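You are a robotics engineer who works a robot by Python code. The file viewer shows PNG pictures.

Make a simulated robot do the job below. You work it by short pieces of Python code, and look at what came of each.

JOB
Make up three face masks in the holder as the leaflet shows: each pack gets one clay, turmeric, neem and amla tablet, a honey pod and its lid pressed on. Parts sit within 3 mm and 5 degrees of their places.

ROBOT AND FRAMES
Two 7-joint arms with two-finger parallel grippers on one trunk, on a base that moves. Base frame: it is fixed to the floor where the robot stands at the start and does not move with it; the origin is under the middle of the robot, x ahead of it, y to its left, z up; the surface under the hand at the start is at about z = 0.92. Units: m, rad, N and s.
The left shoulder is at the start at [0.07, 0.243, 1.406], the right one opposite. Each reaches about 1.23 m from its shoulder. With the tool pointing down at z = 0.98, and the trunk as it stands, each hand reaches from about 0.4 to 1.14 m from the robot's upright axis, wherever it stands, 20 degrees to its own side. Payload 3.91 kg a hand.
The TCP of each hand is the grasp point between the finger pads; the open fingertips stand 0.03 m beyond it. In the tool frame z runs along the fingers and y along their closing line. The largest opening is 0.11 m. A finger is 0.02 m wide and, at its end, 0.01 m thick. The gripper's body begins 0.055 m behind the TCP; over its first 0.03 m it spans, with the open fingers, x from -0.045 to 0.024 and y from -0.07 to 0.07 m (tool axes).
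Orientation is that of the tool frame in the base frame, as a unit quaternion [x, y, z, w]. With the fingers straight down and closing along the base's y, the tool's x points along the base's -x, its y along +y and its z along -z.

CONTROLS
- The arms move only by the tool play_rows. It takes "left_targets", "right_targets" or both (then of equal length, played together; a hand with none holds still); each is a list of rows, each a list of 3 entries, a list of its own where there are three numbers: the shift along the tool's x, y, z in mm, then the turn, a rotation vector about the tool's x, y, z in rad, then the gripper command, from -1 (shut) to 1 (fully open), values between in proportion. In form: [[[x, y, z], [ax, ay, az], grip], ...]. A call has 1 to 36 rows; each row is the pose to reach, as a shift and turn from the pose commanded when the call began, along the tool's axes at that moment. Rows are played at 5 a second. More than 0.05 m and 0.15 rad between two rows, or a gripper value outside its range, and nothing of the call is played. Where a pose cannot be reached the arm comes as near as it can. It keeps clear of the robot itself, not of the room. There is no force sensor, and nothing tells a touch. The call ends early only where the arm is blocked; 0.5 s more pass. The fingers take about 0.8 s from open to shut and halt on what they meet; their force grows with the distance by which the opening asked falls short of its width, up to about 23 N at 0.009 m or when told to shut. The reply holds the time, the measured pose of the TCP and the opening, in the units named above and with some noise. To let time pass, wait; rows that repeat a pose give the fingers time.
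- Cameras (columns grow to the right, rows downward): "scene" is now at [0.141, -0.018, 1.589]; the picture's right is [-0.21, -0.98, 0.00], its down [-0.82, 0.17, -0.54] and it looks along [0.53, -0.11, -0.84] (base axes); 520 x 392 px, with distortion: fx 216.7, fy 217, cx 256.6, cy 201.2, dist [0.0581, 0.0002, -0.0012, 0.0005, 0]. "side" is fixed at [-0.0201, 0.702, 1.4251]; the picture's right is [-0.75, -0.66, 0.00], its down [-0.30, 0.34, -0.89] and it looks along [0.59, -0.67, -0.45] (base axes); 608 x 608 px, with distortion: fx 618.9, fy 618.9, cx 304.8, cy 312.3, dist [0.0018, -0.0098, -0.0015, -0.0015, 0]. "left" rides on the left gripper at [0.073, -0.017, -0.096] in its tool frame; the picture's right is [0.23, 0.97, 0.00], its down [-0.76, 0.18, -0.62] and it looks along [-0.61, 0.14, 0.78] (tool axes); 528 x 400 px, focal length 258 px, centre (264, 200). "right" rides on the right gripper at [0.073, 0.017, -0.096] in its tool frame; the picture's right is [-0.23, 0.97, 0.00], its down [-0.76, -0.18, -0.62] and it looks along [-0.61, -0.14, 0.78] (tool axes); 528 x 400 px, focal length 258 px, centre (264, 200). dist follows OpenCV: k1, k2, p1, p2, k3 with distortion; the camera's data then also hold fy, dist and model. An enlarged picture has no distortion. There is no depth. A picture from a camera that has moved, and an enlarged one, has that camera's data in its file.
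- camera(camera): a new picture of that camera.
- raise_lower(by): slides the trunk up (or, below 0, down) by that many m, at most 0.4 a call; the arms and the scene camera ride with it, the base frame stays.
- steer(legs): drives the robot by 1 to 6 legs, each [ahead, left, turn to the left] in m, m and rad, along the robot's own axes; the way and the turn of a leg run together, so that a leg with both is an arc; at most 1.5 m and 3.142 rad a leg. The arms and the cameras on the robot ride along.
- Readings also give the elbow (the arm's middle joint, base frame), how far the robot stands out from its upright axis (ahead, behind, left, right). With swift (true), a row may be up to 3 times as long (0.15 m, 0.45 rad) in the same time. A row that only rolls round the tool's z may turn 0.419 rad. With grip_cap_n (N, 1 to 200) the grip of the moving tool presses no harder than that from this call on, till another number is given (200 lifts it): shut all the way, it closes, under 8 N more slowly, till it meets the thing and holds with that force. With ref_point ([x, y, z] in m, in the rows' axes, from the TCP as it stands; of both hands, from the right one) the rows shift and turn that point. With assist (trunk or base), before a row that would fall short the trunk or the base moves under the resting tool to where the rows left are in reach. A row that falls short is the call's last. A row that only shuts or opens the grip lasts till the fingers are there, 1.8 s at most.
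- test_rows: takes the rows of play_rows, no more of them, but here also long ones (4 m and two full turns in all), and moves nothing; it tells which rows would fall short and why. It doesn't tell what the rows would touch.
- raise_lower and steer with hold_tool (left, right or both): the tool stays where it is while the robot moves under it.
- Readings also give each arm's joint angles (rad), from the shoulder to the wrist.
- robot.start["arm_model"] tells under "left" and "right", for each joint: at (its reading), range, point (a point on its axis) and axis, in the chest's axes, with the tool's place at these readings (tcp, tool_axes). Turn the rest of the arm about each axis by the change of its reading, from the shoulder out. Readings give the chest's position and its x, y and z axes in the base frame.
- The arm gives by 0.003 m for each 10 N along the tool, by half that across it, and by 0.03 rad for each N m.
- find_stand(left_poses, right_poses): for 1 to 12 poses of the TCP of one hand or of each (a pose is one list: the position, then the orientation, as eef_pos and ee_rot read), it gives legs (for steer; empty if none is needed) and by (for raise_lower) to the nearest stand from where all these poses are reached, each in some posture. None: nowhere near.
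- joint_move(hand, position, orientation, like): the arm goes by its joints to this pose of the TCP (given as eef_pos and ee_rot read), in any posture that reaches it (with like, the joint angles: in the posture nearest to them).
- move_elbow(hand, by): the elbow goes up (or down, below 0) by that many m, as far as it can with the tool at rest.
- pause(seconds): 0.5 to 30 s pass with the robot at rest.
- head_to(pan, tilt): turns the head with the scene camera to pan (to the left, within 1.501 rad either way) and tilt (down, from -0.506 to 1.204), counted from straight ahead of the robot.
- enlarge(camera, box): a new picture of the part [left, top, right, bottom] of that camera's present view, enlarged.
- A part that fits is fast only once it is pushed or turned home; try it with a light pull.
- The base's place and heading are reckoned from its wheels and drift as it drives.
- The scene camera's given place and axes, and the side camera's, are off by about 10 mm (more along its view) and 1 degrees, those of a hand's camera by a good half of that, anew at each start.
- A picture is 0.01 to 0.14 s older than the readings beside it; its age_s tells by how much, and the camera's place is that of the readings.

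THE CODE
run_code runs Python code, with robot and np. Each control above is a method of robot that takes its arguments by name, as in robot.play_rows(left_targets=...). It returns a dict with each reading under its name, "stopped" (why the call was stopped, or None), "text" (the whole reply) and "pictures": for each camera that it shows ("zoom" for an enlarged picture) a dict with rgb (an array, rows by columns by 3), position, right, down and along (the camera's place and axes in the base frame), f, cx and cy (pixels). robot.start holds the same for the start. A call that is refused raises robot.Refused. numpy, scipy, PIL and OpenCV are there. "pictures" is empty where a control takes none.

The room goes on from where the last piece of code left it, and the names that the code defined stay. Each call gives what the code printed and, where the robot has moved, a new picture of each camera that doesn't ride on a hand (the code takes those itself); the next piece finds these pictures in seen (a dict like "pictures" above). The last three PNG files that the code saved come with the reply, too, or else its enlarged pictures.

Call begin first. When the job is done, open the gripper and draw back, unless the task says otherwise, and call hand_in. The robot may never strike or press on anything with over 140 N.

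Request:
begin()

```text
The code runs in /workdir/runs/start0.
t: 0.0
left_eef_pos: [0.6281, 0.1277, 1.2357]
left_ee_rot: [0.0, 1.0, 0.001, -0.001]
left_width: 0.1099
left_joint angles: [1.538, 0.806, -1.478, 2.157, -1.56, 1.639, -1.791]
left_elbow: [0.471, 0.6089, 1.397]
right_eef_pos: [0.6838, -0.4058, 1.2166]
right_ee_rot: [0.0, 1.0, 0.001, 0.0]
right_width: 0.11
right_joint angles: [-0.689, 2.22, 0.433, 2.007, 1.901, -1.054, 0.709]
right_elbow: [0.3127, -0.6656, 1.6454]
trunk travel left (down, up): [-0.851, 0.089]
robot x, y, heading: [-0.0014, 0.0001, -0.002]
stands out: [0.752, 0.27, 0.687, 0.766]
chest position: [0.0123, -0.0013, 1.4052]
chest axes: [[1.0, 0.0, -0.0088], [0.0, 1.0, 0.0012], [0.0088, -0.0012, 1.0]]
head pan, tilt: [-0.206, 0.99]
at 0 s; pictures: scene, side
```

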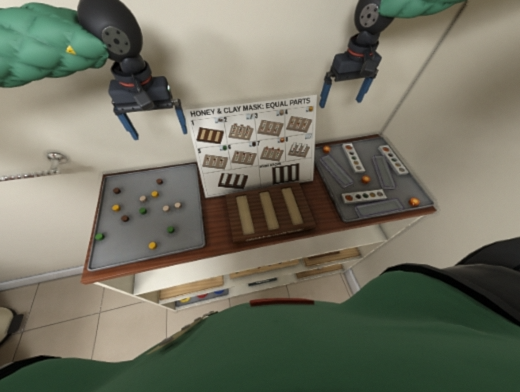

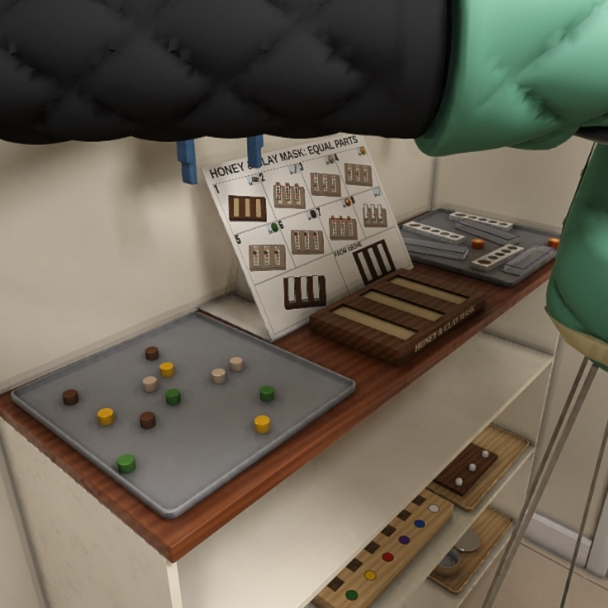

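```python
import time
from PIL import Image
def save(p,name):
    Image.fromarray(p['rgb']).save(name)
r=robot.enlarge(camera='scene', box=[180,85,330,200]); save(r['pictures']['zoom'],'a.png'); print(r['pictures']['zoom']['rgb'].shape)
r=robot.enlarge(camera='side', box=[195,125,425,345]); save(r['pictures']['zoom'],'b.png')
r=robot.enlarge(camera='scene', box=[305,120,445,230]); save(r['pictures']['zoom'],'c.png')
print(r['text'])
print({k:v for k,v in robot.start.items() if k not in('pictures','text')})
```

```text
(392, 520, 3)
3.60 times; it has an f, cx and cy of its own
{'stopped': None, 't': 0.0, 'left_eef_pos': [0.6281, 0.1277, 1.2357], 'left_ee_rot': [0.0, 1.0, 0.001, -0.001], 'left_width': 0.1099, 'left_joint angles': [1.538, 0.806, -1.478, 2.157, -1.56, 1.639, -1.791], 'left_elbow': [0.471, 0.6089, 1.397], 'right_eef_pos': [0.6838, -0.4058, 1.2166], 'right_ee_rot': [0.0, 1.0, 0.001, 0.0], 'right_width': 0.11, 'right_joint angles': [-0.689, 2.22, 0.433, 2.007, 1.901, -1.054, 0.709], 'right_elbow': [0.3127, -0.6656, 1.6454], 'trunk travel left (down, up)': [-0.851, 0.089], 'robot x, y, heading': [-0.0014, 0.0001, -0.002], 'stands out': [0.752, 0.27, 0.687, 0.766], 'chest position': [0.0123, -0.0013, 1.4052], 'chest axes': [[1.0, 0.0, -0.0088], [0.0, 1.0, 0.0012], [0.0088, -0.0012, 1.0]], 'head pan, tilt': [-0.206, 0.99], 'arm_model': {'left': {'at': [1.53781, 0.80634, -1.47847, 2.15705, -1.55963, 1.63869, -1.79123], 'range': [[-1.15192, 2.96706], [-0.40143, 2.56563], [-2.56563, 2.56563], [0.03491, 2.51327], [-2.86234, 2.86234], [-2.00713, 2.00713], [-3.00197, 3.00197]], 'point': [[0.0576, 0.1576, 0.0011], [0.0576, 0.2442, 0.001], [0.1699, 0.3613, -0.0019], [0.4586, 0.6089, -0.0058], [0.5295, 0.4616, 0.0068], [0.6034, 0.1312, 0.0315], [0.6043, 0.1311, -0.0235]],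 'axis': [[0.0, -1.0, 0.0012], [0.0243, 0.0012, 0.9997], [-0.692, -0.7217, 0.0177], [0.0423, -0.065, -0.997], [-0.2176, 0.9733, -0.0727], [0.9755, 0.2193, 0.016], [-0.0167, 0.0013, 0.9999]], 'slides': [False, False, False, False, False, False, False], 'tcp': [0.6065, 0.131, -0.1585], 'tool_axes': [[-0.9999, -0.0007, -0.0167], [-0.0007, 1.0, -0.0013], [0.0167, -0.0013, -0.9999]]}, 'right': {'at': [-0.6901, 2.22041, 0.43214, 2.00748, 1.90031, -1.05435, 0.70808], 'range': [[-1.15192, 2.96706], [-0.40143, 2.56563], [-2.56563, 2.56563], [0.03491, 2.51327], [-2.86234, 2.86234], [-2.00713, 2.00713], [-3.00197, 3.00197]], 'point': [[0.0576, -0.1542, 0.0015], [0.0576, -0.2408, 0.0016], [0.1194, -0.3699, 0.0779], [0.2976, -0.6618, 0.2445], [0.4315, -0.5942, 0.1783], [0.6584, -0.4022, 0.0144], [0.6594, -0.4022, -0.0406]], 'axis': [[0.0, -1.0, 0.0012], [-0.7768, 0.0008, 0.6298], [0.3809, -0.7958, 0.4708], [0.1302, 0.5502, 0.8248], [0.6684, 0.5657, -0.4829], [0.6508, -0.7592, 0.0114], [0.0169, -0.0005, -0.9999]], 'slides': [False, False, False, False, False, False, False], 'tcp': [0.6616, -0.4023, -0.1756], 'tool_axes': [[-0.9999, -0.0006, -0.0169], [-0.0006, 1.0, -0.0005], [0.0169, -0.0005, -0.9999]]}}}
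at 0 s; pictures: a.png, b.png, c.png
```

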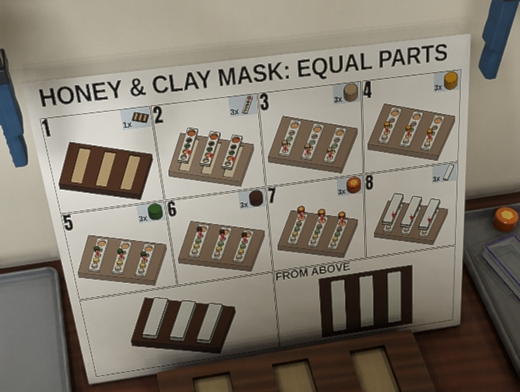

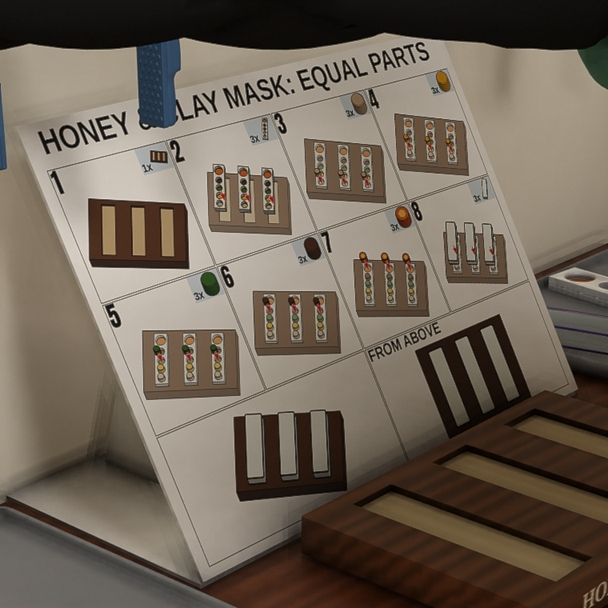

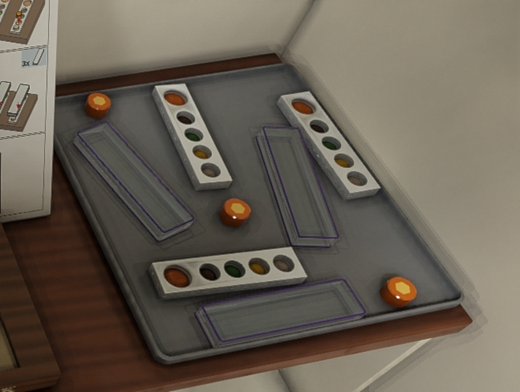

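```python
def zoom(cam, box, name, scale=1):
    r=robot.enlarge(camera=cam, box=box); p=r['pictures']['zoom']
    im=Image.fromarray(p['rgb'])
    if scale!=1: im=im.resize((int(im.width*scale),int(im.height*scale)),Image.LANCZOS)
    im.save(name); return p
zoom('side',[255,140,355,240],'a.png',1.5)
zoom('side',[305,135,405,235],'b.png',1.5)
zoom('side',[230,215,335,320],'c.png',1.5)
```

```text
at 0 s; pictures: a.png, b.png, c.png
```

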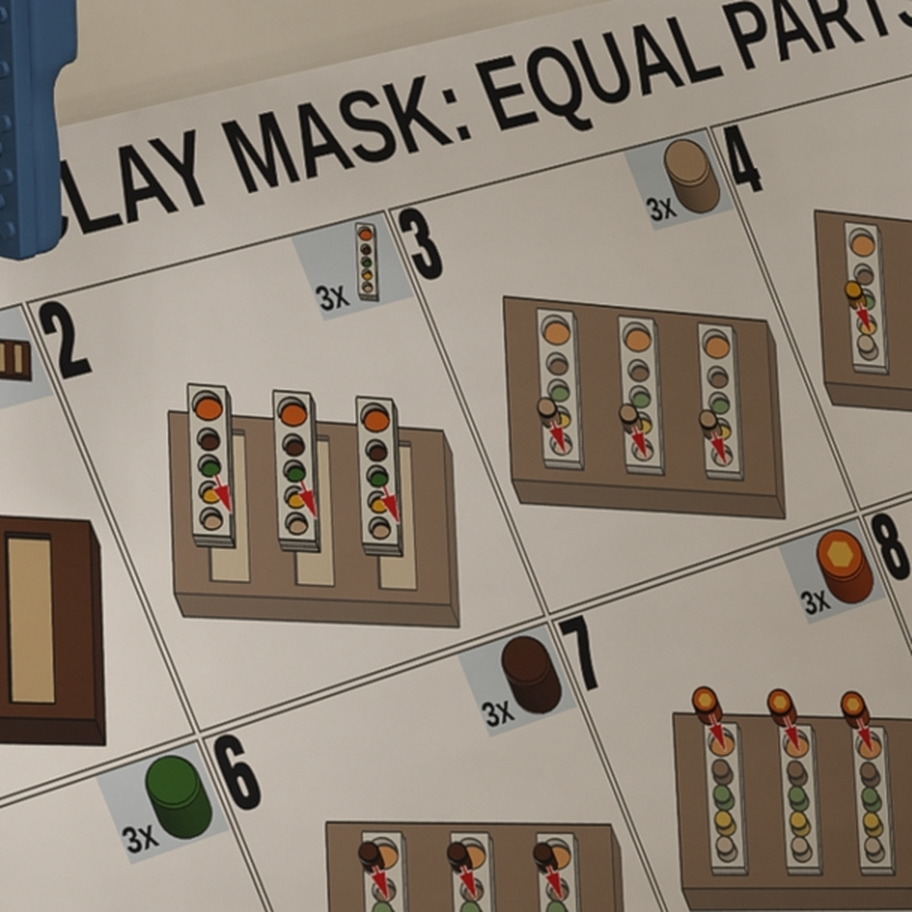

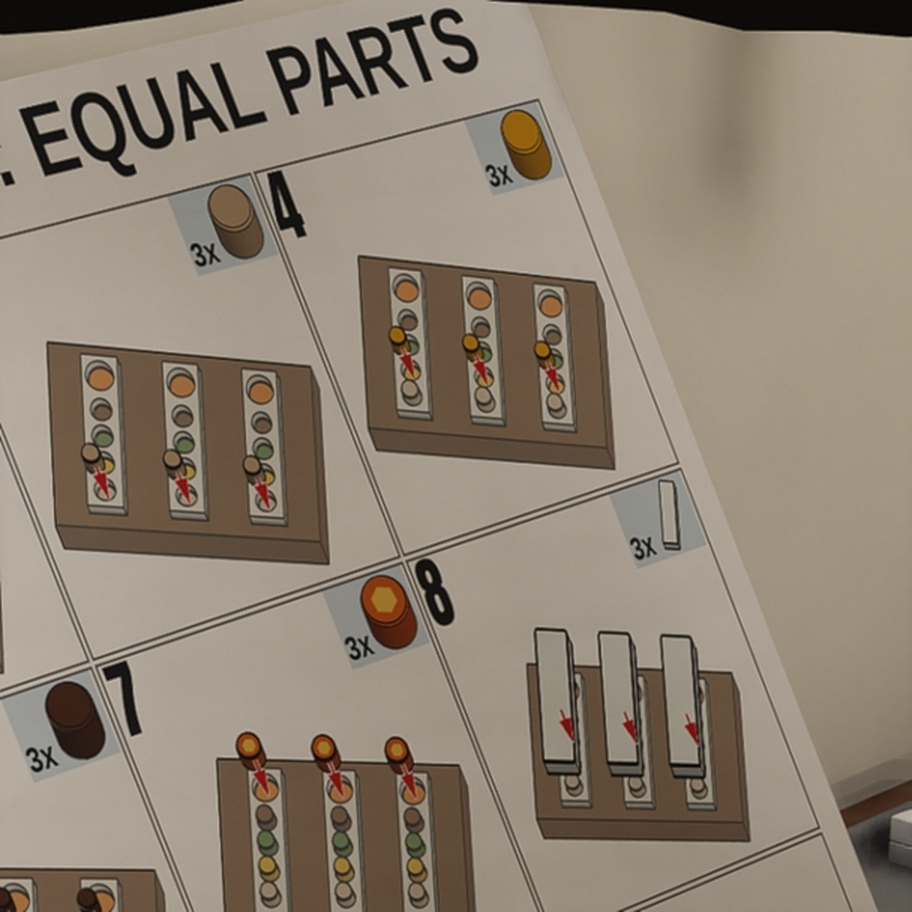

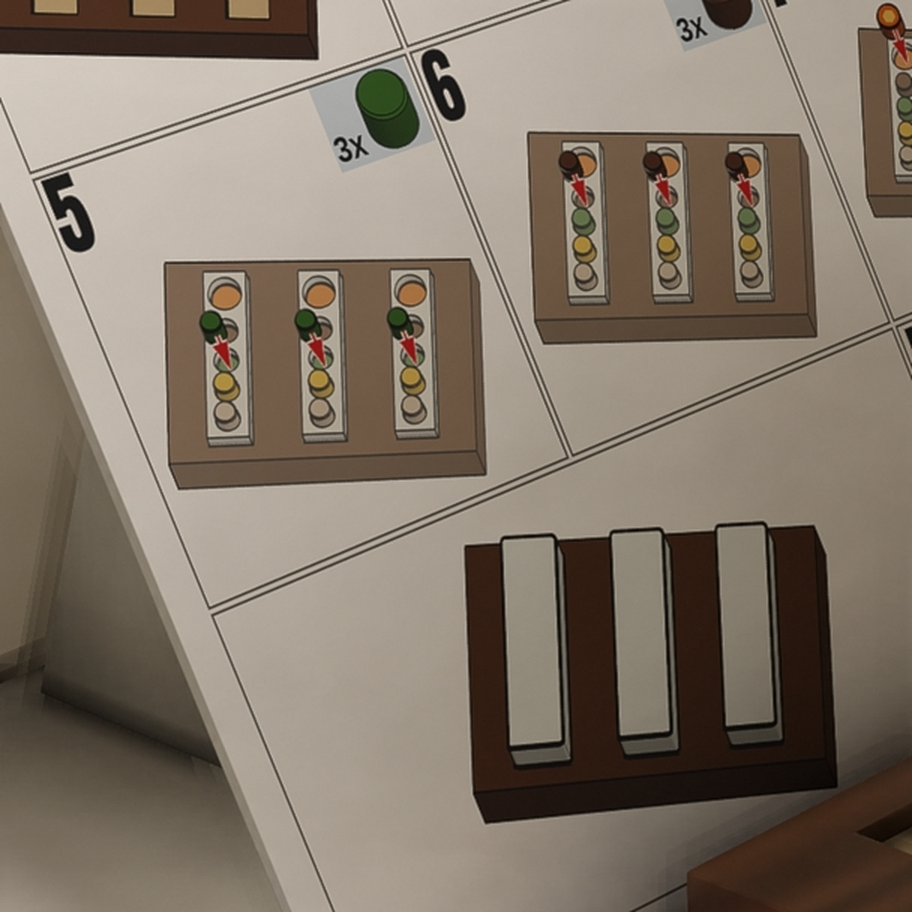

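```python
import cv2
from scipy.spatial.transform import Rotation as Rot
def ray(p,u,v):
    f=p['f']; fy=p.get('fy',f)
    if p.get('dist') is not None:
        K=np.array([[f,0,p['cx']],[0,fy,p['cy']],[0,0,1.]])
        x,y=cv2.undistortPoints(np.array([[[u,v]]],float),K,np.array(p['dist'],float))[0,0]
    else: x,y=(u-p['cx'])/f,(v-p['cy'])/fy
    d=x*np.array(p['right'])+y*np.array(p['down'])+np.array(p['along'])
    return np.array(p['position'],float),d/np.linalg.norm(d)
def onz(p,u,v,z):
    o,d=ray(p,u,v); return o+d*(z-o[2])/d[2]
S=robot.start['pictures']['scene']; D=robot.start['pictures']['side']
print({k:v for k,v in S.items() if k!='rgb'})
for n,(u,v) in dict(h1=(226,196),h2=(302,185),h3=(317,226),h4=(232,237),lt1=(104,175),lt2=(197,162),lt3=(205,246),lt4=(87,271),rt1=(316,146),rt2=(381,135),rt3=(435,205),rt4=(348,222),lf1=(205,198),lf2=(314,181)).items(): print(n,onz(S,u,v,0.92).round(3))
rl=robot.camera(camera='left'); rr=robot.camera(camera='right')
save(rl['pictures']['left'],'a.png'); save(rr['pictures']['right'],'b.png')
print({k:v for k,v in rl['pictures']['left'].items() if k!='rgb'})
print({k:v for k,v in rl.items() if k!='pictures'})
```

```text
{'position': array([ 0.141, -0.018,  1.589]), 'right': array([-2.053e-01, -9.787e-01,  6.000e-04]), 'down': array([-0.8227,  0.1722, -0.5417]), 'along': array([ 0.5301, -0.1117, -0.8406]), 'f': 216.7, 'cx': 256.6, 'cy': 201.2, 'fy': 217.0, 'dist': array([ 0.0581,  0.0002, -0.0012,  0.0005,  0.    ]), 'model': 'radial', 'age_s': 0.1}
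h1 [ 0.609 -0.     0.92 ]
h2 [ 0.599 -0.293  0.92 ]
h3 [ 0.422 -0.288  0.92 ]
h4 [0.442 0.002 0.92 ]
lt1 [0.801 0.446 0.92 ]
lt2 [0.801 0.094 0.92 ]
lt3 [0.429 0.091 0.92 ]
lt4 [0.426 0.433 0.92 ]
rt1 [ 0.789 -0.418  0.92 ]
rt2 [ 0.791 -0.718  0.92 ]
rt3 [ 0.419 -0.715  0.92 ]
rt4 [ 0.416 -0.396  0.92 ]
lf1 [0.616 0.077 0.92 ]
lf2 [ 0.608 -0.344  0.92 ]
{'position': array([0.5564, 0.1113, 1.3326]), 'right': array([-2.267e-01,  9.740e-01,  5.000e-04]), 'down': array([0.7612, 0.1768, 0.6239]), 'along': array([ 0.6076,  0.1418, -0.7815]), 'f': 258.4, 'cx': 264.0, 'cy': 200.0, 'age_s': 0.114}
{'stopped': None, 'text': 'taken', 'taken': ''}
at 0 s; pictures: a.png, b.png
```

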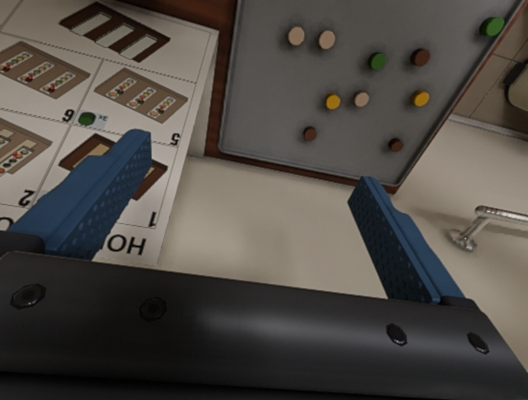

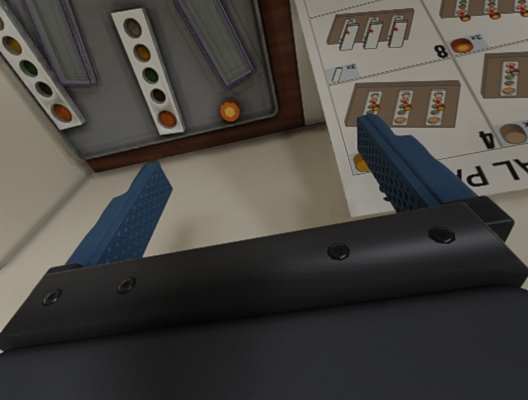

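```python
rs=[robot.pause(seconds=0.5) for i in range(6)]
for r in rs: print(r['t'],r['left_eef_pos'],r['left_ee_rot'],r['left_width'],r['right_eef_pos'],r['right_ee_rot'],r['robot x, y, heading'])
print(rs[-1]['text'])
R0=Rot.from_quat([0,1,0,0])
def Ry(yaw): return Rot.from_euler('z',yaw)*R0
def rel_row(p0,Rc,p,Rt,g):
    return [list((Rc.inv().apply(np.array(p)-np.array(p0))*1000).round(3)), list((Rc.inv()*Rt).as_rotvec().round(5)), float(g)]
r=rs[-1]
for hand,pts in dict(left=[(0.45,-0.05),(0.45,-0.25),(0.58,-0.25),(0.45,0.4),(0.75,0.4)],right=[(0.45,-0.05),(0.45,-0.25),(0.58,-0.05),(0.45,-0.68),(0.75,-0.7)]).items():
    p0=np.array(r[hand+'_eef_pos']); Rc=Rot.from_quat(r[hand+'_ee_rot'])
    for pt in pts:
        rows=[rel_row(p0,Rc,(pt[0],pt[1],1.15),Ry(0),1),rel_row(p0,Rc,(pt[0],pt[1],0.96),Ry(0),1)]
        t=robot.test_rows(**{hand+'_targets':rows}); print(hand,pt,t['text'])
```

```text
0.5 [0.6277, 0.1278, 1.2354] [0.0, 1.0, 0.001, -0.001] 0.1099 [0.6836, -0.4054, 1.2168] [0.0, 1.0, 0.002, 0.0] [-0.0014, 0.0001, -0.002]
1.0 [0.6278, 0.1279, 1.2354] [0.0, 1.0, 0.001, -0.001] 0.1099 [0.6836, -0.4055, 1.2167] [0.0, 1.0, 0.002, 0.0] [-0.0014, 0.0001, -0.002]
1.5 [0.6278, 0.1279, 1.2354] [0.0, 1.0, 0.001, -0.001] 0.1099 [0.6836, -0.4055, 1.2167] [0.0, 1.0, 0.002, 0.0] [-0.0014, 0.0001, -0.002]
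2.0 [0.6278, 0.1279, 1.2354] [0.0, 1.0, 0.001, -0.001] 0.1099 [0.6836, -0.4055, 1.2167] [0.0, 1.0, 0.002, 0.0] [-0.0014, 0.0001, -0.002]
2.5 [0.6278, 0.1279, 1.2354] [0.0, 1.0, 0.001, -0.001] 0.1099 [0.6836, -0.4055, 1.2167] [0.0, 1.0, 0.002, 0.0] [-0.0014, 0.0001, -0.002]
3.1 [0.6278, 0.1279, 1.2354] [0.0, 1.0, 0.001, -0.001] 0.1099 [0.6836, -0.4055, 1.2167] [0.0, 1.0, 0.002, 0.0] [-0.0014, 0.0001, -0.002]
t: 3.1
left_eef_pos: [0.6278, 0.1279, 1.2354]
left_ee_rot: [0.0, 1.0, 0.001, -0.001]
left_width: 0.1099
left_joint angles: [1.538, 0.806, -1.478, 2.157, -1.559, 1.639, -1.791]
left_elbow: [0.471, 0.6089, 1.397]
right_eef_pos: [0.6836, -0.4055, 1.2167]
right_ee_rot: [0.0, 1.0, 0.002, 0.0]
right_width: 0.11
right_joint angles: [-0.689, 2.22, 0.433, 2.007, 1.902, -1.054, 0.707]
right_elbow: [0.3124, -0.6654, 1.6432]
trunk travel left (down, up): [-0.851, 0.089]
robot x, y, heading: [-0.0014, 0.0001, -0.002]
stands out: [0.752, 0.27, 0.687, 0.767]
chest position: [0.0123, -0.0013, 1.4052]
chest axes: [[1.0, 0.0, -0.0088], [0.0, 1.0, 0.0012], [0.0088, -0.0012, 1.0]]
head pan, tilt: [-0.206, 0.99]
left (0.45, -0.05) every row is in reach
left (0.45, -0.25) every row is in reach
left (0.58, -0.25) every row is in reach
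left (0.45, 0.4) every row is in reach
left (0.75, 0.4) every row is in reach
right (0.45, -0.05) right hand would fall short: row 1, 2 (row 1: joint 1, 2 at its end (1 is at the shoulder); short by 0.027 m and 0.0 rad; another posture of the arm reaches the last pose; with assist the robot looks for a place from which the rows are in reach)
right (0.45, -0.25) right hand would fall short: row 1 (row 1: joint 4 at its end (1 is at the shoulder); short by 0.019 m and 0.0 rad; another posture of the arm reaches the last pose; with assist the robot looks for a place from which the rows are in reach)
right (0.58, -0.05) right hand would fall short: row 1, 2 (row 1: joint 1, 2 at its end (1 is at the shoulder); short by 0.028 m and 0.0 rad; another posture of the arm reaches the last pose; with assist the robot looks for a place from which the rows are in reach)
right (0.45, -0.68) every row is in reach
right (0.75, -0.7) every row is in reach
at 3 s; pictures: scene, side
```

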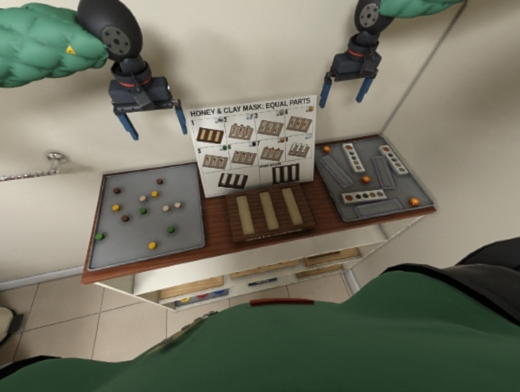

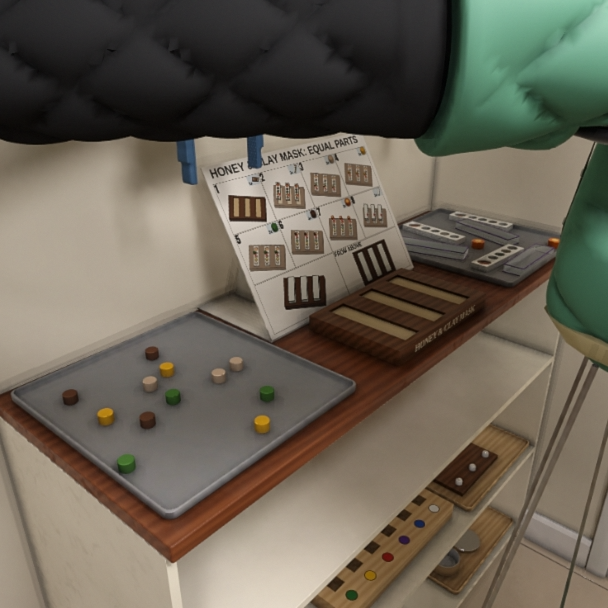

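```python
def tri(obs):
    A=np.zeros((3,3)); b=np.zeros(3)
    for p,u,v in obs:
        o,d=ray(p,u,v); M=np.eye(3)-np.outer(d,d); A+=M; b+=M@o
    X=np.linalg.solve(A,b)
    res=[np.linalg.norm(np.cross(X-ray(p,u,v)[0],ray(p,u,v)[1])) for p,u,v in obs]
    return X,res
for n,a,b in [('leafTL',(188,108),(201,168)),('leafTR',(316,95),(360,133)),('leafBL',(205.5,198),(273,340)),('holdFL',(226,196),(310,315)),('holdNL',(232,237),(400,345)),('holdNR',(317,226),(486,291)),('green',(100,236.5),(126,460)),('trayFL',(104,175),(11,397)),('tableNL',(82,283),(172,558))]:
    X,res=tri([(S,*a),(D,*b)]); print(n,X.round(3),np.round(res,4))
AM=robot.start['arm_model']
def fk(hand,q,full=False):
    m=AM[hand]; T=np.eye(4); pts=[]
    for i in range(7):
        ax=np.array(m['axis'][i]); ax/=np.linalg.norm(ax); pt=np.array(m['point'][i])
        pts.append(T[:3,:3]@pt+T[:3,3])
        Rm=Rot.from_rotvec(ax*(q[i]-m['at'][i])).as_matrix()
        Ti=np.eye(4); Ti[:3,:3]=Rm; Ti[:3,3]=pt-Rm@pt
        T=T@Ti
    p=T[:3,:3]@np.array(m['tcp'])+T[:3,3]; Rm=T[:3,:3]@np.array(m['tool_axes']).T
    return (p,Rm,np.array(pts)) if full else (p,Rm)
r=rs[-1]
C=np.array(r['chest axes']).T; cp=np.array(r['chest position'])
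for h in ['left','right']:
    p,Rm=fk(h,r[h+'_joint angles']); print(C@p+cp, r[h+'_eef_pos']); print((C@Rm).round(3))
print(fk('right',[1.538, 0.806, 1.478, 2.157, 1.56, -1.639, 1.791],True))
print(fk('right',[1.538, 0.806, 1.478, 2.157, 1.56, 1.639, 1.791],True))
```

```text
leafTL [0.771 0.063 1.18 ] [0.0004 0.0004]
leafTR [ 0.751 -0.339  1.182] [0.0001 0.0001]
leafBL [0.608 0.073 0.927] [0.0018 0.0018]
holdFL [ 0.589 -0.001  0.949] [0.001 0.001]
holdNL [ 0.417 -0.001  0.961] [0.0061 0.0061]
holdNR [ 0.407 -0.273  0.956] [0.0003 0.0003]
green [0.526 0.409 0.933] [0.0002 0.0002]
trayFL [0.782 0.434 0.927] [0.0088 0.0088]
tableNL [0.395 0.448 0.903] [0.004 0.004]
[0.61734879 0.12969313 1.2418471 ] [0.6278, 0.1279, 1.2354]
[[-1.    -0.001  0.008]
 [-0.001  1.    -0.   ]
 [-0.008 -0.    -1.   ]]
[ 0.67278576 -0.40310205  1.22434381] [0.6836, -0.4055, 1.2167]
[[-1.    -0.001  0.009]
 [-0.001  1.     0.003]
 [-0.009  0.003 -1.   ]]
(array([-0.04656839, -0.7676865 ,  0.23657693]), array([[-3.87384718e-01, -9.08093829e-01,  1.59132229e-01],
       [ 9.21964751e-01, -3.81592264e-01,  6.66073641e-02],
       [ 2.39634175e-04,  1.72492177e-01,  9.85051401e-01]]), array([[ 0.0576    , -0.1542    ,  0.0015    ],
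       [ 0.0576031 , -0.24079999,  0.00160632],
       [ 0.16991291, -0.35779569, -0.00089476],
       [ 0.4054032 , -0.65655538, -0.00273299],
       [ 0.25567964, -0.72093455,  0.01514405],
       [-0.07673953, -0.78039418,  0.04939126],
       [-0.06805097, -0.77676704,  0.10358861]]))
(array([-0.08156687, -0.78843705, -0.14040407]), array([[ 0.03961275,  0.99888698, -0.02564387],
       [ 0.99830225, -0.04067355, -0.04270103],
       [-0.04369702, -0.02389697, -0.99880172]]), array([[ 0.0576    , -0.1542    ,  0.0015    ],
       [ 0.0576031 , -0.24079999,  0.00160632],
       [ 0.16991291, -0.35779569, -0.00089476],
       [ 0.4054032 , -0.65655538, -0.00273299],
       [ 0.25567964, -0.72093455,  0.01514405],
       [-0.07673953, -0.78039418,  0.04939126],
       [-0.07807547, -0.78275481, -0.00555092]]))
at 3 s; pictures: none, as the robot has not moved
```

```python
import itertools
ql=np.array(r['left_joint angles'])
pl,Rl,ptl=fk('left',ql,True)
best=[]
for s in itertools.product([1,-1],repeat=4):
    q=ql*np.array([1,1,s[0],1,s[1],s[2],s[3]])
    p,Rm,pts=fk('right',q,True)
    best.append((np.linalg.norm(p*[1,-1,1]-pl)+np.linalg.norm(Rm-Rl),s,q))
best.sort(key=lambda x:x[0]); print(best[:3])
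from scipy.optimize import least_squares
def ik(hand,p,Rt,q0,w=0.02):
    rg=np.array(AM[hand]['range'])
    pc=C.T@(np.array(p)-cp); Rc=C.T@Rt.as_matrix()
    def f(q):
        pp,RR=fk(hand,q)
        return np.r_[(pp-pc)*5,Rot.from_matrix(RR@Rc.T).as_rotvec(),w*(q-q0)]
    s=least_squares(f,np.clip(q0,rg[:,0]+.02,rg[:,1]-.02),bounds=(rg[:,0]+.01,rg[:,1]-.01))
    return s.x,np.linalg.norm(s.fun[:6])
q0=best[0][2]
for p in [(0.6,-0.45,1.2),(0.5,-0.05,0.98),(0.45,-0.25,0.98),(0.45,-0.68,0.98),(0.75,-0.68,0.98)]:
    for yaw in [0,1.57,-1.57]:
        q,e=ik('right',p,Ry(yaw),q0); print(p,yaw,q.round(2),round(e,4),(C@fk('right',q,True)[2][3]+cp).round(2))
```

```text
[(np.float64(0.004706763469662432), (1, 1, 1, 1), array([ 1.538,  0.806, -1.478,  2.157, -1.559,  1.639, -1.791])), (np.float64(0.6272622828504816), (1, -1, -1, -1), array([ 1.538,  0.806, -1.478,  2.157,  1.559, -1.639,  1.791])), (np.float64(2.5171928504713885), (-1, 1, -1, 1), array([ 1.538,  0.806,  1.478,  2.157, -1.559, -1.639, -1.791]))]
(0.6, -0.45, 1.2) 0 [ 1.49  1.37 -1.51  2.13 -1.6   1.56 -2.39] 0.0003 [ 0.21 -0.77  1.4 ]
(0.6, -0.45, 1.2) 1.57 [ 2.31  1.11 -2.56  2.33 -1.95  1.28 -2.99] 0.7263 [ 0.28 -0.72  1.56]
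(0.6, -0.45, 1.2) -1.57 [ 1.48  1.37 -1.51  2.13 -1.6   1.56 -0.82] 0.0005 [ 0.21 -0.77  1.4 ]
(0.5, -0.05, 0.98) 0 [ 1.19  0.66 -1.71  2.23 -2.03  1.47 -1.53] 0.0003 [ 0.49 -0.55  1.24]
(0.5, -0.05, 0.98) 1.57 [ 1.48  0.59 -2.02  2.23 -1.95  1.23 -2.99] 0.0012 [ 0.53 -0.52  1.35]
(0.5, -0.05, 0.98) -1.57 [ 0.99  0.67 -1.48  2.23 -2.1   1.63 -0.05] 0.0009 [ 0.45 -0.55  1.16]
(0.45, -0.25, 0.98) 0 [ 1.18  1.12 -1.75  2.4  -2.09  1.35 -1.79] 0.0004 [ 0.31 -0.71  1.3 ]
(0.45, -0.25, 0.98) 1.57 [ 1.85  0.84 -2.56  2.42 -2.13  0.96 -2.99] 0.0701 [ 0.44 -0.63  1.48]
(0.45, -0.25, 0.98) -1.57 [ 1.03  1.13 -1.58  2.4  -2.1   1.41 -0.26] 0.001 [ 0.3  -0.72  1.27]
(0.45, -0.68, 0.98) 0 [ 1.27  1.72 -1.79  2.   -1.76  1.08 -2.82] 0.0007 [ 0.02 -0.78  1.41]
(0.45, -0.68, 0.98) 1.57 [-0.83  2.48 -0.56  2.   -2.83 -0.13 -2.72] 0.0019 [ 0.4  -0.59  1.66]
(0.45, -0.68, 0.98) -1.57 [ 1.3   1.72 -1.82  2.   -1.76  1.08 -1.25] 0.0005 [ 0.02 -0.78  1.41]
(0.75, -0.68, 0.98) 0 [ 1.26  1.22 -1.61  1.4  -1.62  1.23 -2.94] 0.0007 [ 0.28 -0.74  1.34]
(0.75, -0.68, 0.98) 1.57 [ 1.79  1.22 -2.56  1.61 -2.83  0.25 -2.99] 0.8157 [ 0.28 -0.74  1.42]
(0.75, -0.68, 0.98) -1.57 [ 1.25  1.22 -1.59  1.4  -1.63  1.24 -1.37] 0.0002 [ 0.28 -0.74  1.34]
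at 3 s; pictures: none, as the robot has not moved
```

```python
for (u,v) in [(381,133),(420,72),(466,3)]:
    o,d=ray(S,u,v)
    for x in (0.8,0.83): print((u,v),(o+d*(x-o[0])/d[0]).round(3))
o1,d1=ray(S,420,72); o2,d2=ray(D,433,180)
t=np.linalg.solve(np.c_[d1[:2],-d2[:2]],(o2-o1)[:2]); print('corner',o1+d1*t[0])
print(onz(S,352,271,0.0),onz(S,362,293,0.0))
r=robot.head_to(pan=-1.2,tilt=0.6); r=robot.camera(camera='scene'); P1=r['pictures']['scene']; 
Image.fromarray(P1['rgb']).resize((1040,784)).save('a.png')
r=robot.head_to(pan=1.2,tilt=0.6); r=robot.camera(camera='scene'); P2=r['pictures']['scene']; 
Image.fromarray(P2['rgb']).resize((1040,784)).save('b.png')
r=robot.head_to(pan=-0.206,tilt=0.99)
```

```text
(381, 133) [ 0.8   -0.722  0.923]
(381, 133) [ 0.83  -0.754  0.892]
(420, 72) [ 0.8   -0.726  1.174]
(420, 72) [ 0.83  -0.758  1.155]
(466, 3) [ 0.8   -0.732  1.343]
(466, 3) [ 0.83  -0.765  1.332]
corner [ 0.78507335 -0.70978559  1.1837478 ]
[ 4.24539788e-01 -7.73144191e-01  2.22044605e-16] [ 0.27796347 -0.77274369  0.        ]
at 9 s; pictures: scene, side, a.png, b.png
```

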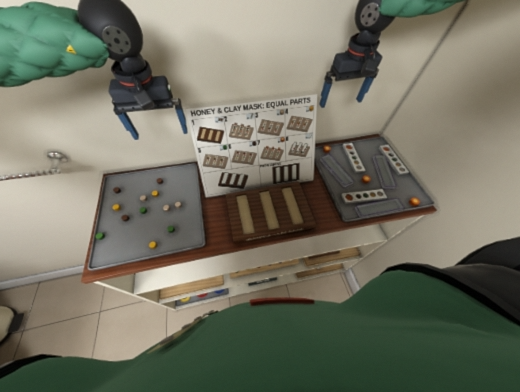

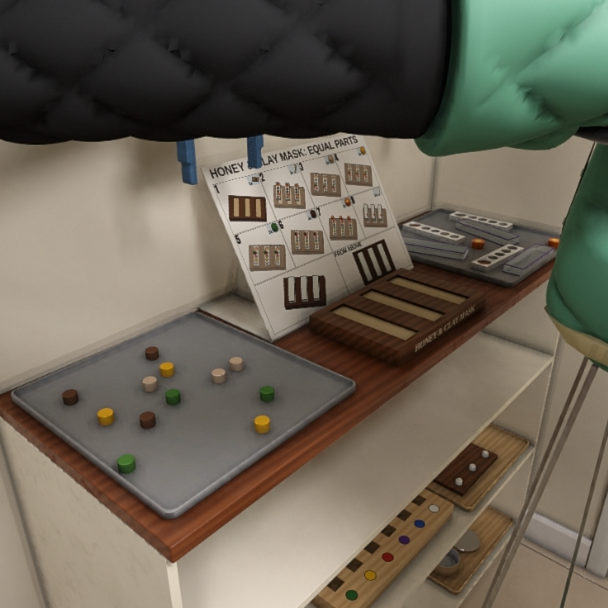

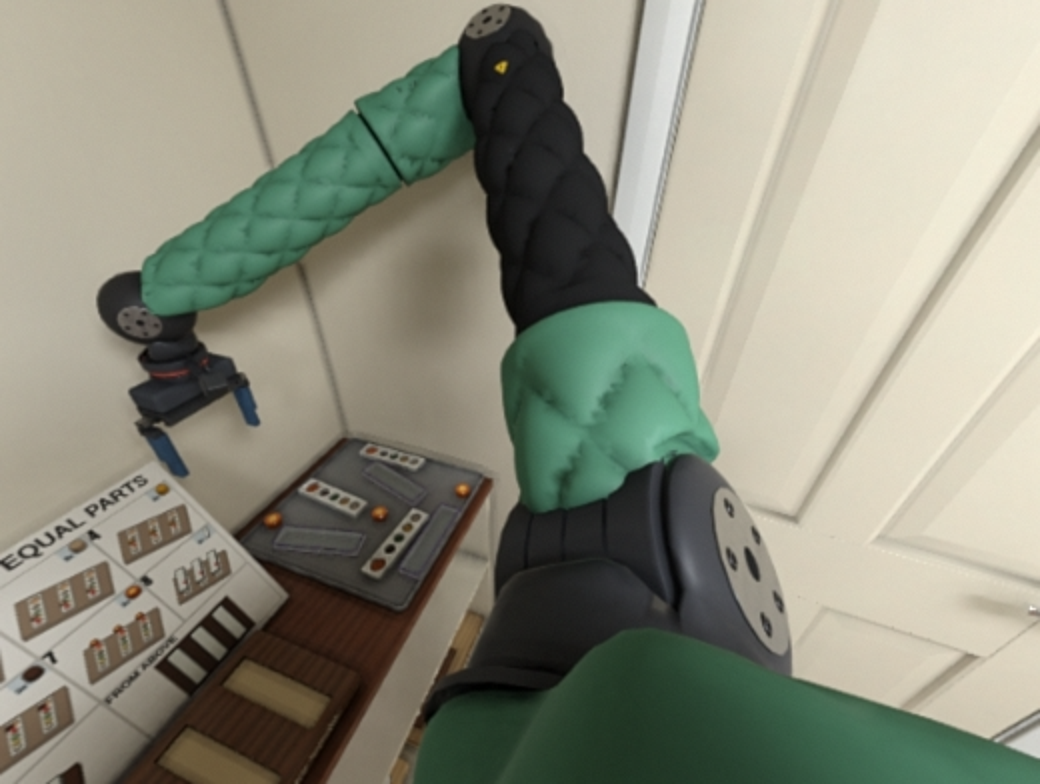

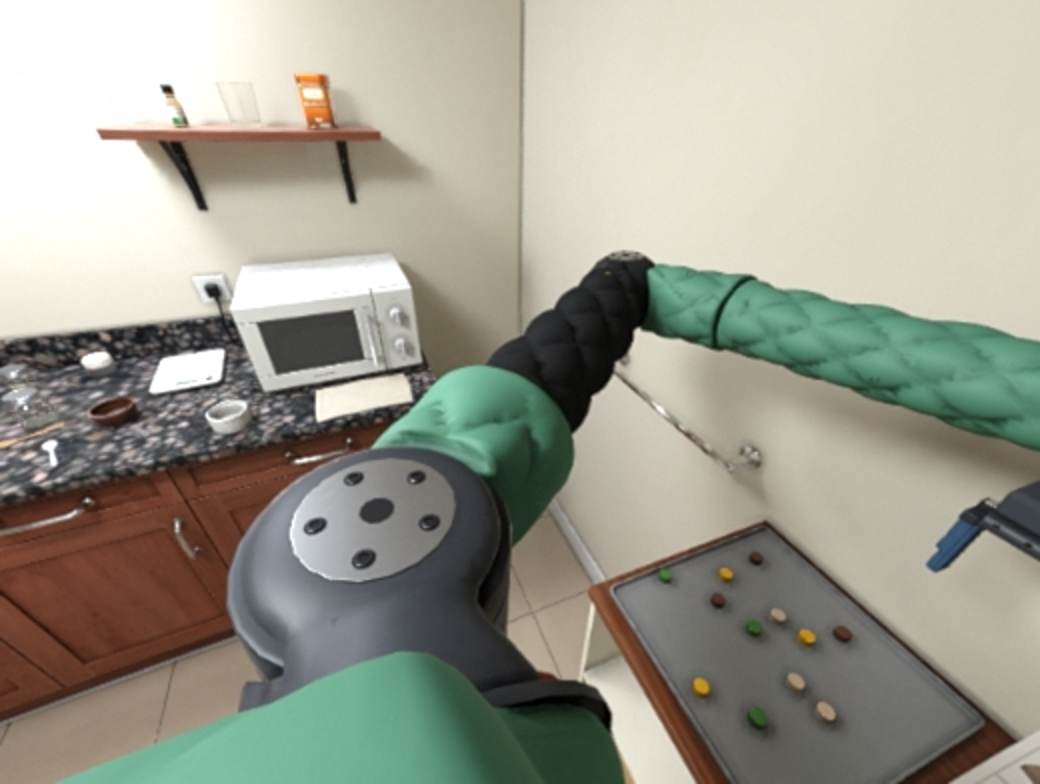

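```python
qn=np.array([1.3,1.1,-1.6,2.1,1.3,-1.4,1.0])
tg=[((0.72,-0.66,0.96),0),((0.70,-0.53,0.96),0),((0.46,-0.66,0.96),0),((0.5,-0.5,0.96),1.57),((0.45,-0.5,0.96),1.57),((0.75,-0.43,0.96),0),((0.44,-0.23,0.99),0),((0.44,-0.05,0.99),0),((0.56,-0.05,0.99),0),((0.53,0.41,0.96),0),((0.70,0.39,0.96),0),((0.46,0.22,0.96),0),((0.45,-0.14,1.12),0)]
rg=np.array(AM['right']['range'])
for b in [(0,0.2),(-0.06,0.2),(-0.06,0.16)]:
    print('base',b)
    for p,yaw in tg:
        pp=np.array(p)-[b[0],b[1],0]
        q,e=ik('right',pp,Ry(yaw),qn)
        print('  ',p,yaw,q.round(2),round(e,3),'margin',np.minimum(q-rg[:,0],rg[:,1]-q).min().round(2),'elbow',(C@fk('right',q,True)[2][3]+cp+[b[0],b[1],0]).round(2))
```

```text
base (0, 0.2)
   (0.72, -0.66, 0.96) 0 [ 1.16  1.24 -1.52  1.07  1.61 -1.21 -0.18] 0.001 margin 0.79 elbow [ 0.27 -0.54  1.32]
   (0.7, -0.53, 0.96) 0 [ 1.2   1.3  -1.59  1.42  1.53 -1.18  0.13] 0.001 margin 0.82 elbow [ 0.24 -0.55  1.34]
   (0.46, -0.66, 0.96) 0 [ 1.23  1.69 -1.77  1.61  1.59 -1.02 -0.09] 0.001 margin 0.79 elbow [ 0.04 -0.58  1.41]
   (0.5, -0.5, 0.96) 1.57 [ 1.19  1.63 -1.72  1.87  1.42 -1.06 -1.29] 0.001 margin 0.64 elbow [ 0.07 -0.58  1.4 ]
   (0.45, -0.5, 0.96) 1.57 [ 1.16  1.71 -1.73  1.95  1.4  -1.02 -1.28] 0.002 margin 0.57 elbow [ 0.03 -0.58  1.42]
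   (0.75, -0.43, 0.96) 0 [ 1.22  1.19 -1.58  1.46  1.47 -1.22  0.29] 0.001 margin 0.78 elbow [ 0.29 -0.53  1.32]
   (0.44, -0.23, 0.99) 0 [ 1.17  1.5  -1.72  2.35  1.14 -1.21  0.93] 0.0 margin 0.17 elbow [ 0.14 -0.58  1.37]
   (0.44, -0.05, 0.99) 0 [ 1.13  1.14 -1.69  2.43  1.05 -1.38  1.35] 0.0 margin 0.08 elbow [ 0.3  -0.52  1.29]
   (0.56, -0.05, 0.99) 0 [ 1.2   1.04 -1.65  2.2   1.18 -1.37  1.2 ] 0.0 margin 0.31 elbow [ 0.35 -0.49  1.29]
   (0.53, 0.41, 0.96) 0 [ 1.14  0.16 -1.65  1.83  1.12 -1.55  1.7 ] 0.0 margin 0.46 elbow [ 0.56 -0.09  1.18]
   (0.7, 0.39, 0.96) 0 [ 1.22  0.16 -1.62  1.52  1.23 -1.46  1.39] 0.0 margin 0.55 elbow [ 0.58 -0.09  1.22]
   (0.46, 0.22, 0.96) 0 [ 1.08  0.52 -1.66  2.21  1.03 -1.56  1.71] 0.0 margin 0.3 elbow [ 0.5  -0.28  1.17]
   (0.45, -0.14, 1.12) 0 [ 1.33  1.39 -1.58  2.49  1.35 -1.46  1.11] 0.0 margin 0.02 elbow [ 0.2  -0.57  1.37]
base (-0.06, 0.2)
   (0.72, -0.66, 0.96) 0 [ 1.17  1.1  -1.47  0.87  1.6  -1.26 -0.25] 0.001 margin 0.75 elbow [ 0.27 -0.51  1.3 ]
   (0.7, -0.53, 0.96) 0 [ 1.2   1.19 -1.55  1.27  1.53 -1.22  0.08] 0.001 margin 0.78 elbow [ 0.23 -0.53  1.32]
   (0.46, -0.66, 0.96) 0 [ 1.2   1.6  -1.72  1.52  1.61 -1.06 -0.09] 0.001 margin 0.85 elbow [ 0.03 -0.58  1.39]
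   (0.5, -0.5, 0.96) 1.57 [ 1.2   1.53 -1.69  1.77  1.45 -1.1  -1.3 ] 0.001 margin 0.75 elbow [ 0.06 -0.58  1.38]
   (0.45, -0.5, 0.96) 1.57 [ 1.19  1.61 -1.71  1.85  1.43 -1.07 -1.29] 0.001 margin 0.66 elbow [ 0.02 -0.58  1.4 ]
   (0.75, -0.43, 0.96) 0 [ 1.22  1.08 -1.55  1.3   1.49 -1.25  0.23] 0.001 margin 0.75 elbow [ 0.28 -0.5   1.31]
   (0.44, -0.23, 0.99) 0 [ 1.2   1.42 -1.69  2.24  1.21 -1.23  0.89] 0.0 margin 0.27 elbow [ 0.12 -0.57  1.36]
   (0.44, -0.05, 0.99) 0 [ 1.17  1.09 -1.67  2.32  1.12 -1.37  1.28] 0.0 margin 0.2 elbow [ 0.27 -0.51  1.29]
   (0.56, -0.05, 0.99) 0 [ 1.23  0.99 -1.63  2.07  1.24 -1.36  1.12] 0.0 margin 0.44 elbow [ 0.32 -0.47  1.29]
   (0.53, 0.41, 0.96) 0 [ 1.17  0.15 -1.63  1.72  1.16 -1.51  1.59] 0.0 margin 0.5 elbow [ 0.51 -0.09  1.19]
   (0.7, 0.39, 0.96) 0 [ 1.24  0.12 -1.61  1.37  1.26 -1.43  1.27] 0.0 margin 0.52 elbow [ 0.52 -0.07  1.23]
   (0.46, 0.22, 0.96) 0 [ 1.13  0.52 -1.65  2.11  1.09 -1.52  1.61] 0.0 margin 0.41 elbow [ 0.45 -0.28  1.19]
   (0.45, -0.14, 1.12) 0 [ 1.35  1.32 -1.56  2.37  1.38 -1.47  1.07] 0.0 margin 0.14 elbow [ 0.18 -0.56  1.37]
base (-0.06, 0.16)
   (0.72, -0.66, 0.96) 0 [ 1.18  1.13 -1.49  0.99  1.58 -1.25 -0.14] 0.001 margin 0.76 elbow [ 0.26 -0.55  1.31]
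   (0.7, -0.53, 0.96) 0 [ 1.21  1.19 -1.56  1.34  1.51 -1.22  0.16] 0.001 margin 0.78 elbow [ 0.23 -0.57  1.32]
   (0.46, -0.66, 0.96) 0 [ 1.21  1.61 -1.72  1.61  1.56 -1.06  0.  ] 0.001 margin 0.85 elbow [ 0.02 -0.62  1.39]
   (0.5, -0.5, 0.96) 1.57 [ 1.21  1.52 -1.69  1.83  1.41 -1.11 -1.21] 0.001 margin 0.68 elbow [ 0.07 -0.62  1.38]
   (0.45, -0.5, 0.96) 1.57 [ 1.19  1.6  -1.71  1.92  1.38 -1.08 -1.2 ] 0.001 margin 0.59 elbow [ 0.03 -0.62  1.39]
   (0.75, -0.43, 0.96) 0 [ 1.23  1.07 -1.56  1.36  1.47 -1.26  0.31] 0.001 margin 0.75 elbow [ 0.29 -0.54  1.31]
   (0.44, -0.23, 0.99) 0 [ 1.19  1.35 -1.69  2.27  1.18 -1.26  0.98] 0.0 margin 0.24 elbow [ 0.15 -0.6   1.35]
   (0.44, -0.05, 0.99) 0 [ 1.17  1.01 -1.66  2.32  1.11 -1.41  1.35] 0.0 margin 0.2 elbow [ 0.3  -0.52  1.28]
   (0.56, -0.05, 0.99) 0 [ 1.23  0.92 -1.63  2.07  1.23 -1.39  1.19] 0.0 margin 0.44 elbow [ 0.35 -0.49  1.28]
   (0.53, 0.41, 0.96) 0 [ 1.17  0.08 -1.64  1.65  1.17 -1.51  1.6 ] 0.0 margin 0.48 elbow [ 0.51 -0.09  1.19]
   (0.7, 0.39, 0.96) 0 [ 1.24  0.05 -1.61  1.3   1.27 -1.43  1.27] 0.0 margin 0.45 elbow [ 0.52 -0.07  1.23]
   (0.46, 0.22, 0.96) 0 [ 1.13  0.44 -1.65  2.06  1.09 -1.53  1.65] 0.0 margin 0.45 elbow [ 0.46 -0.28  1.19]
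   (0.45, -0.14, 1.12) 0 [ 1.35  1.24 -1.56  2.39  1.37 -1.49  1.16] 0.0 margin 0.13 elbow [ 0.22 -0.58  1.36]
at 9 s; pictures: none, as the robot has not moved
```

```python
r=robot.steer(legs=[[-0.05,0.2,0]]); print(r['text'])
LAST=r
```

```text
t: 11.5
left_eef_pos: [0.5768, 0.3349, 1.2357]
left_ee_rot: [-0.001, 1.0, 0.001, -0.001]
left_width: 0.1099
left_joint angles: [1.538, 0.808, -1.478, 2.159, -1.559, 1.639, -1.792]
left_elbow: [0.4188, 0.8094, 1.3963]
right_eef_pos: [0.6321, -0.1995, 1.2182]
right_ee_rot: [-0.001, 1.0, 0.001, 0.0]
right_width: 0.11
right_joint angles: [-0.689, 2.222, 0.433, 2.009, 1.902, -1.054, 0.709]
right_elbow: [0.2603, -0.4599, 1.6468]
trunk travel left (down, up): [-0.851, 0.089]
robot x, y, heading: [-0.0492, 0.2016, -0.002]
stands out: [0.751, 0.27, 0.69, 0.764]
chest position: [-0.04, 0.2027, 1.4057]
chest axes: [[1.0, 0.0015, -0.0082], [-0.0015, 1.0, -0.0003], [0.0082, 0.0003, 1.0]]
head pan, tilt: [-0.206, 0.991]
at 12 s; pictures: scene, side
```

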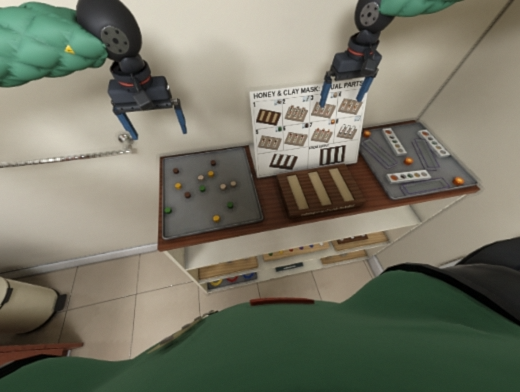

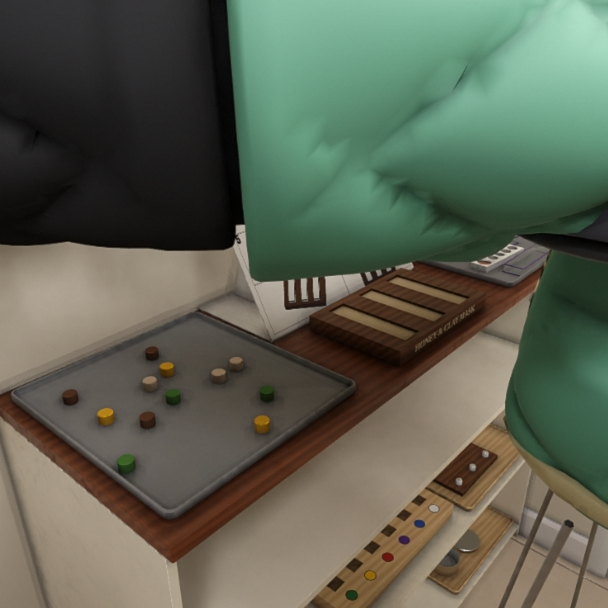

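```python
GR={'left':1.0,'right':1.0}
def upd(r):
    global LAST
    if 'right_eef_pos' in r: LAST=r
    return r
def pose(h='right'):
    return np.array(LAST[h+'_eef_pos']),Rot.from_quat(LAST[h+'_ee_rot'])
def play(h,rows,**kw):
    r=robot.play_rows(**{h+'_targets':rows},**kw); upd(r); GR[h]=rows[-1][2]
    if r['stopped']: print('STOPPED',r['stopped'])
    return r
def mkrows(p0,Rc,p,Rt,g,step,astep,hold=0):
    dp=Rc.inv().apply(np.array(p)-p0)*1000; rv=(Rc.inv()*Rt).as_rotvec()
    n=int(max(1,np.ceil(np.linalg.norm(dp)/1000/step*1.3),np.ceil(np.linalg.norm(rv)/astep*1.3)))
    t=np.arange(1,n+1)/n; s=0.5*t+0.5*(3*t**2-2*t**3)
    rows=[[[float(x) for x in dp*k],[float(x) for x in rv*k],float(g)] for k in s]
    return rows+[rows[-1]]*hold
def goto(p,Rt=None,h='right',g=None,step=0.04,astep=0.13,fix=0,hold=0,tol=0.00025,**kw):
    if g is None: g=GR[h]
    p=np.array(p,float)
    if Rt is None: Rt=pose(h)[1]
    while True:
        p0,Rc=pose(h); rows=mkrows(p0,Rc,p,Rt,g,step,astep,hold)
        r=play(h,rows[:36],**kw)
        if r['stopped']: return r
        if len(rows)<=36: break
    for i in range(fix):
        p0,Rc=pose(h)
        if np.linalg.norm(p-p0)<tol and (Rc.inv()*Rt).magnitude()<0.003: break
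        r=play(h,mkrows(p0,Rc,p,Rt,g,step,astep,1),**kw)
    return r
def st(h='right'):
    p,Rc=pose(h); e=(Rc*R0.inv()).as_euler('xyz')
    print(h,p,'rpy',np.degrees(e).round(2),'w',LAST[h+'_width'],'q',LAST[h+'_joint angles'],'elb',LAST[h+'_elbow'],'out',LAST['stands out'],'t',LAST['t'])
goto((0.55,-0.25,1.24),Ry(0)); st()
for i in range(3):
    r=upd(robot.move_elbow(hand='right',by=-0.1)); print(r['stopped']); st()
```

```text
right [ 0.5481 -0.2495  1.2393] rpy [0.23 0.11 0.  ] w 0.11 q [-0.438, 2.032, 0.274, 2.155, 1.819, -1.175, 0.7] elb [0.1578, -0.5181, 1.6192] out [0.68, 0.27, 0.688, 0.825] t 13.6
None
right [ 0.5489 -0.2506  1.2393] rpy [0.23 0.11 0.  ] w 0.11 q [-0.695, 1.843, 0.642, 2.157, 1.703, -1.393, 0.744] elb [0.1511, -0.5534, 1.5165] out [0.68, 0.27, 0.687, 0.854] t 15.0
None
right [ 0.5489 -0.2502  1.2398] rpy [0.23 0.11 0.  ] w 0.11 q [-1.119, 1.763, 1.147, 2.155, 1.648, -1.536, 0.757] elb [0.1452, -0.5635, 1.4468] out [0.68, 0.27, 0.688, 0.858] t 16.9
None
right [ 0.549  -0.2503  1.2396] rpy [0.23 0.11 0.  ] w 0.11 q [-1.119, 1.763, 1.145, 2.155, 1.648, -1.536, 0.757] elb [0.1452, -0.5635, 1.4468] out [0.68, 0.27, 0.688, 0.858] t 17.4
at 17 s; pictures: scene, side
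```

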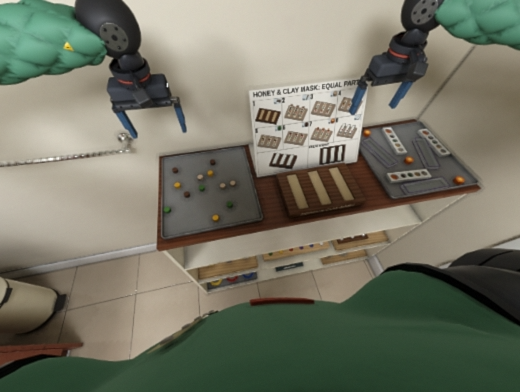

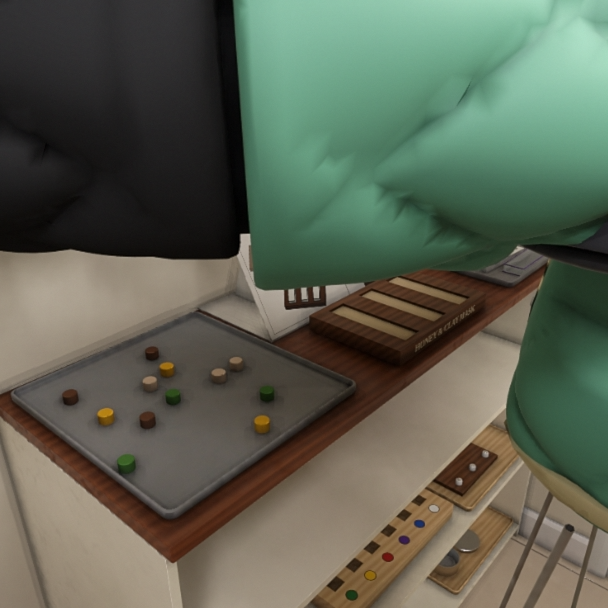

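```python
def chest():
    global C,cp
    C=np.array(LAST['chest axes']).T; cp=np.array(LAST['chest position'])
chest(); print(cp, LAST['trunk travel left (down, up)'])
qa=np.array(LAST['right_joint angles'])
qb,e=ik('right',(0.55,-0.25,1.24),Ry(0),np.array([1.4,1.4,-1.5,2.15,1.55,-1.55,0.75])); print(qb,e)
for t in np.linspace(0,1,9):
    p,Rm,pts=fk('right',qa+(qb-qa)*t,True); print((C@p+cp).round(3),(C@Rm)[:,2].round(2),(C@pts[3]+cp).round(3))
```

```text
[-0.0397  0.1993  1.401 ] [-0.847, 0.093]
[ 1.49464406  1.37166657 -1.42832452  2.125432    1.59371666 -1.63753941
  0.75455103] 5.594298314669271e-05
[ 0.537 -0.249  1.246] [ 0.01  0.   -1.  ] [ 0.148 -0.566  1.447]
[ 0.523 -0.292  1.254] [ 0.01 -0.03 -1.  ] [ 0.111 -0.573  1.456]
[ 0.508 -0.322  1.253] [ 0.01 -0.02 -1.  ] [ 0.079 -0.578  1.448]
[ 0.498 -0.338  1.245] [ 0.01  0.   -1.  ] [ 0.059 -0.581  1.427]
[ 0.497 -0.336  1.233] [ 0.01  0.04 -1.  ] [ 0.056 -0.582  1.401]
[ 0.505 -0.321  1.223] [ 0.    0.07 -1.  ] [ 0.07  -0.581  1.379]
[ 0.519 -0.297  1.22 ] [-0.    0.08 -1.  ] [ 0.097 -0.577  1.367]
[ 0.535 -0.27   1.226] [-0.    0.06 -1.  ] [ 0.13  -0.571  1.372]
[ 0.55 -0.25  1.24] [ 0.  0. -1.] [ 0.162 -0.564  1.396]
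at 17 s; pictures: none, as the robot has not moved
```

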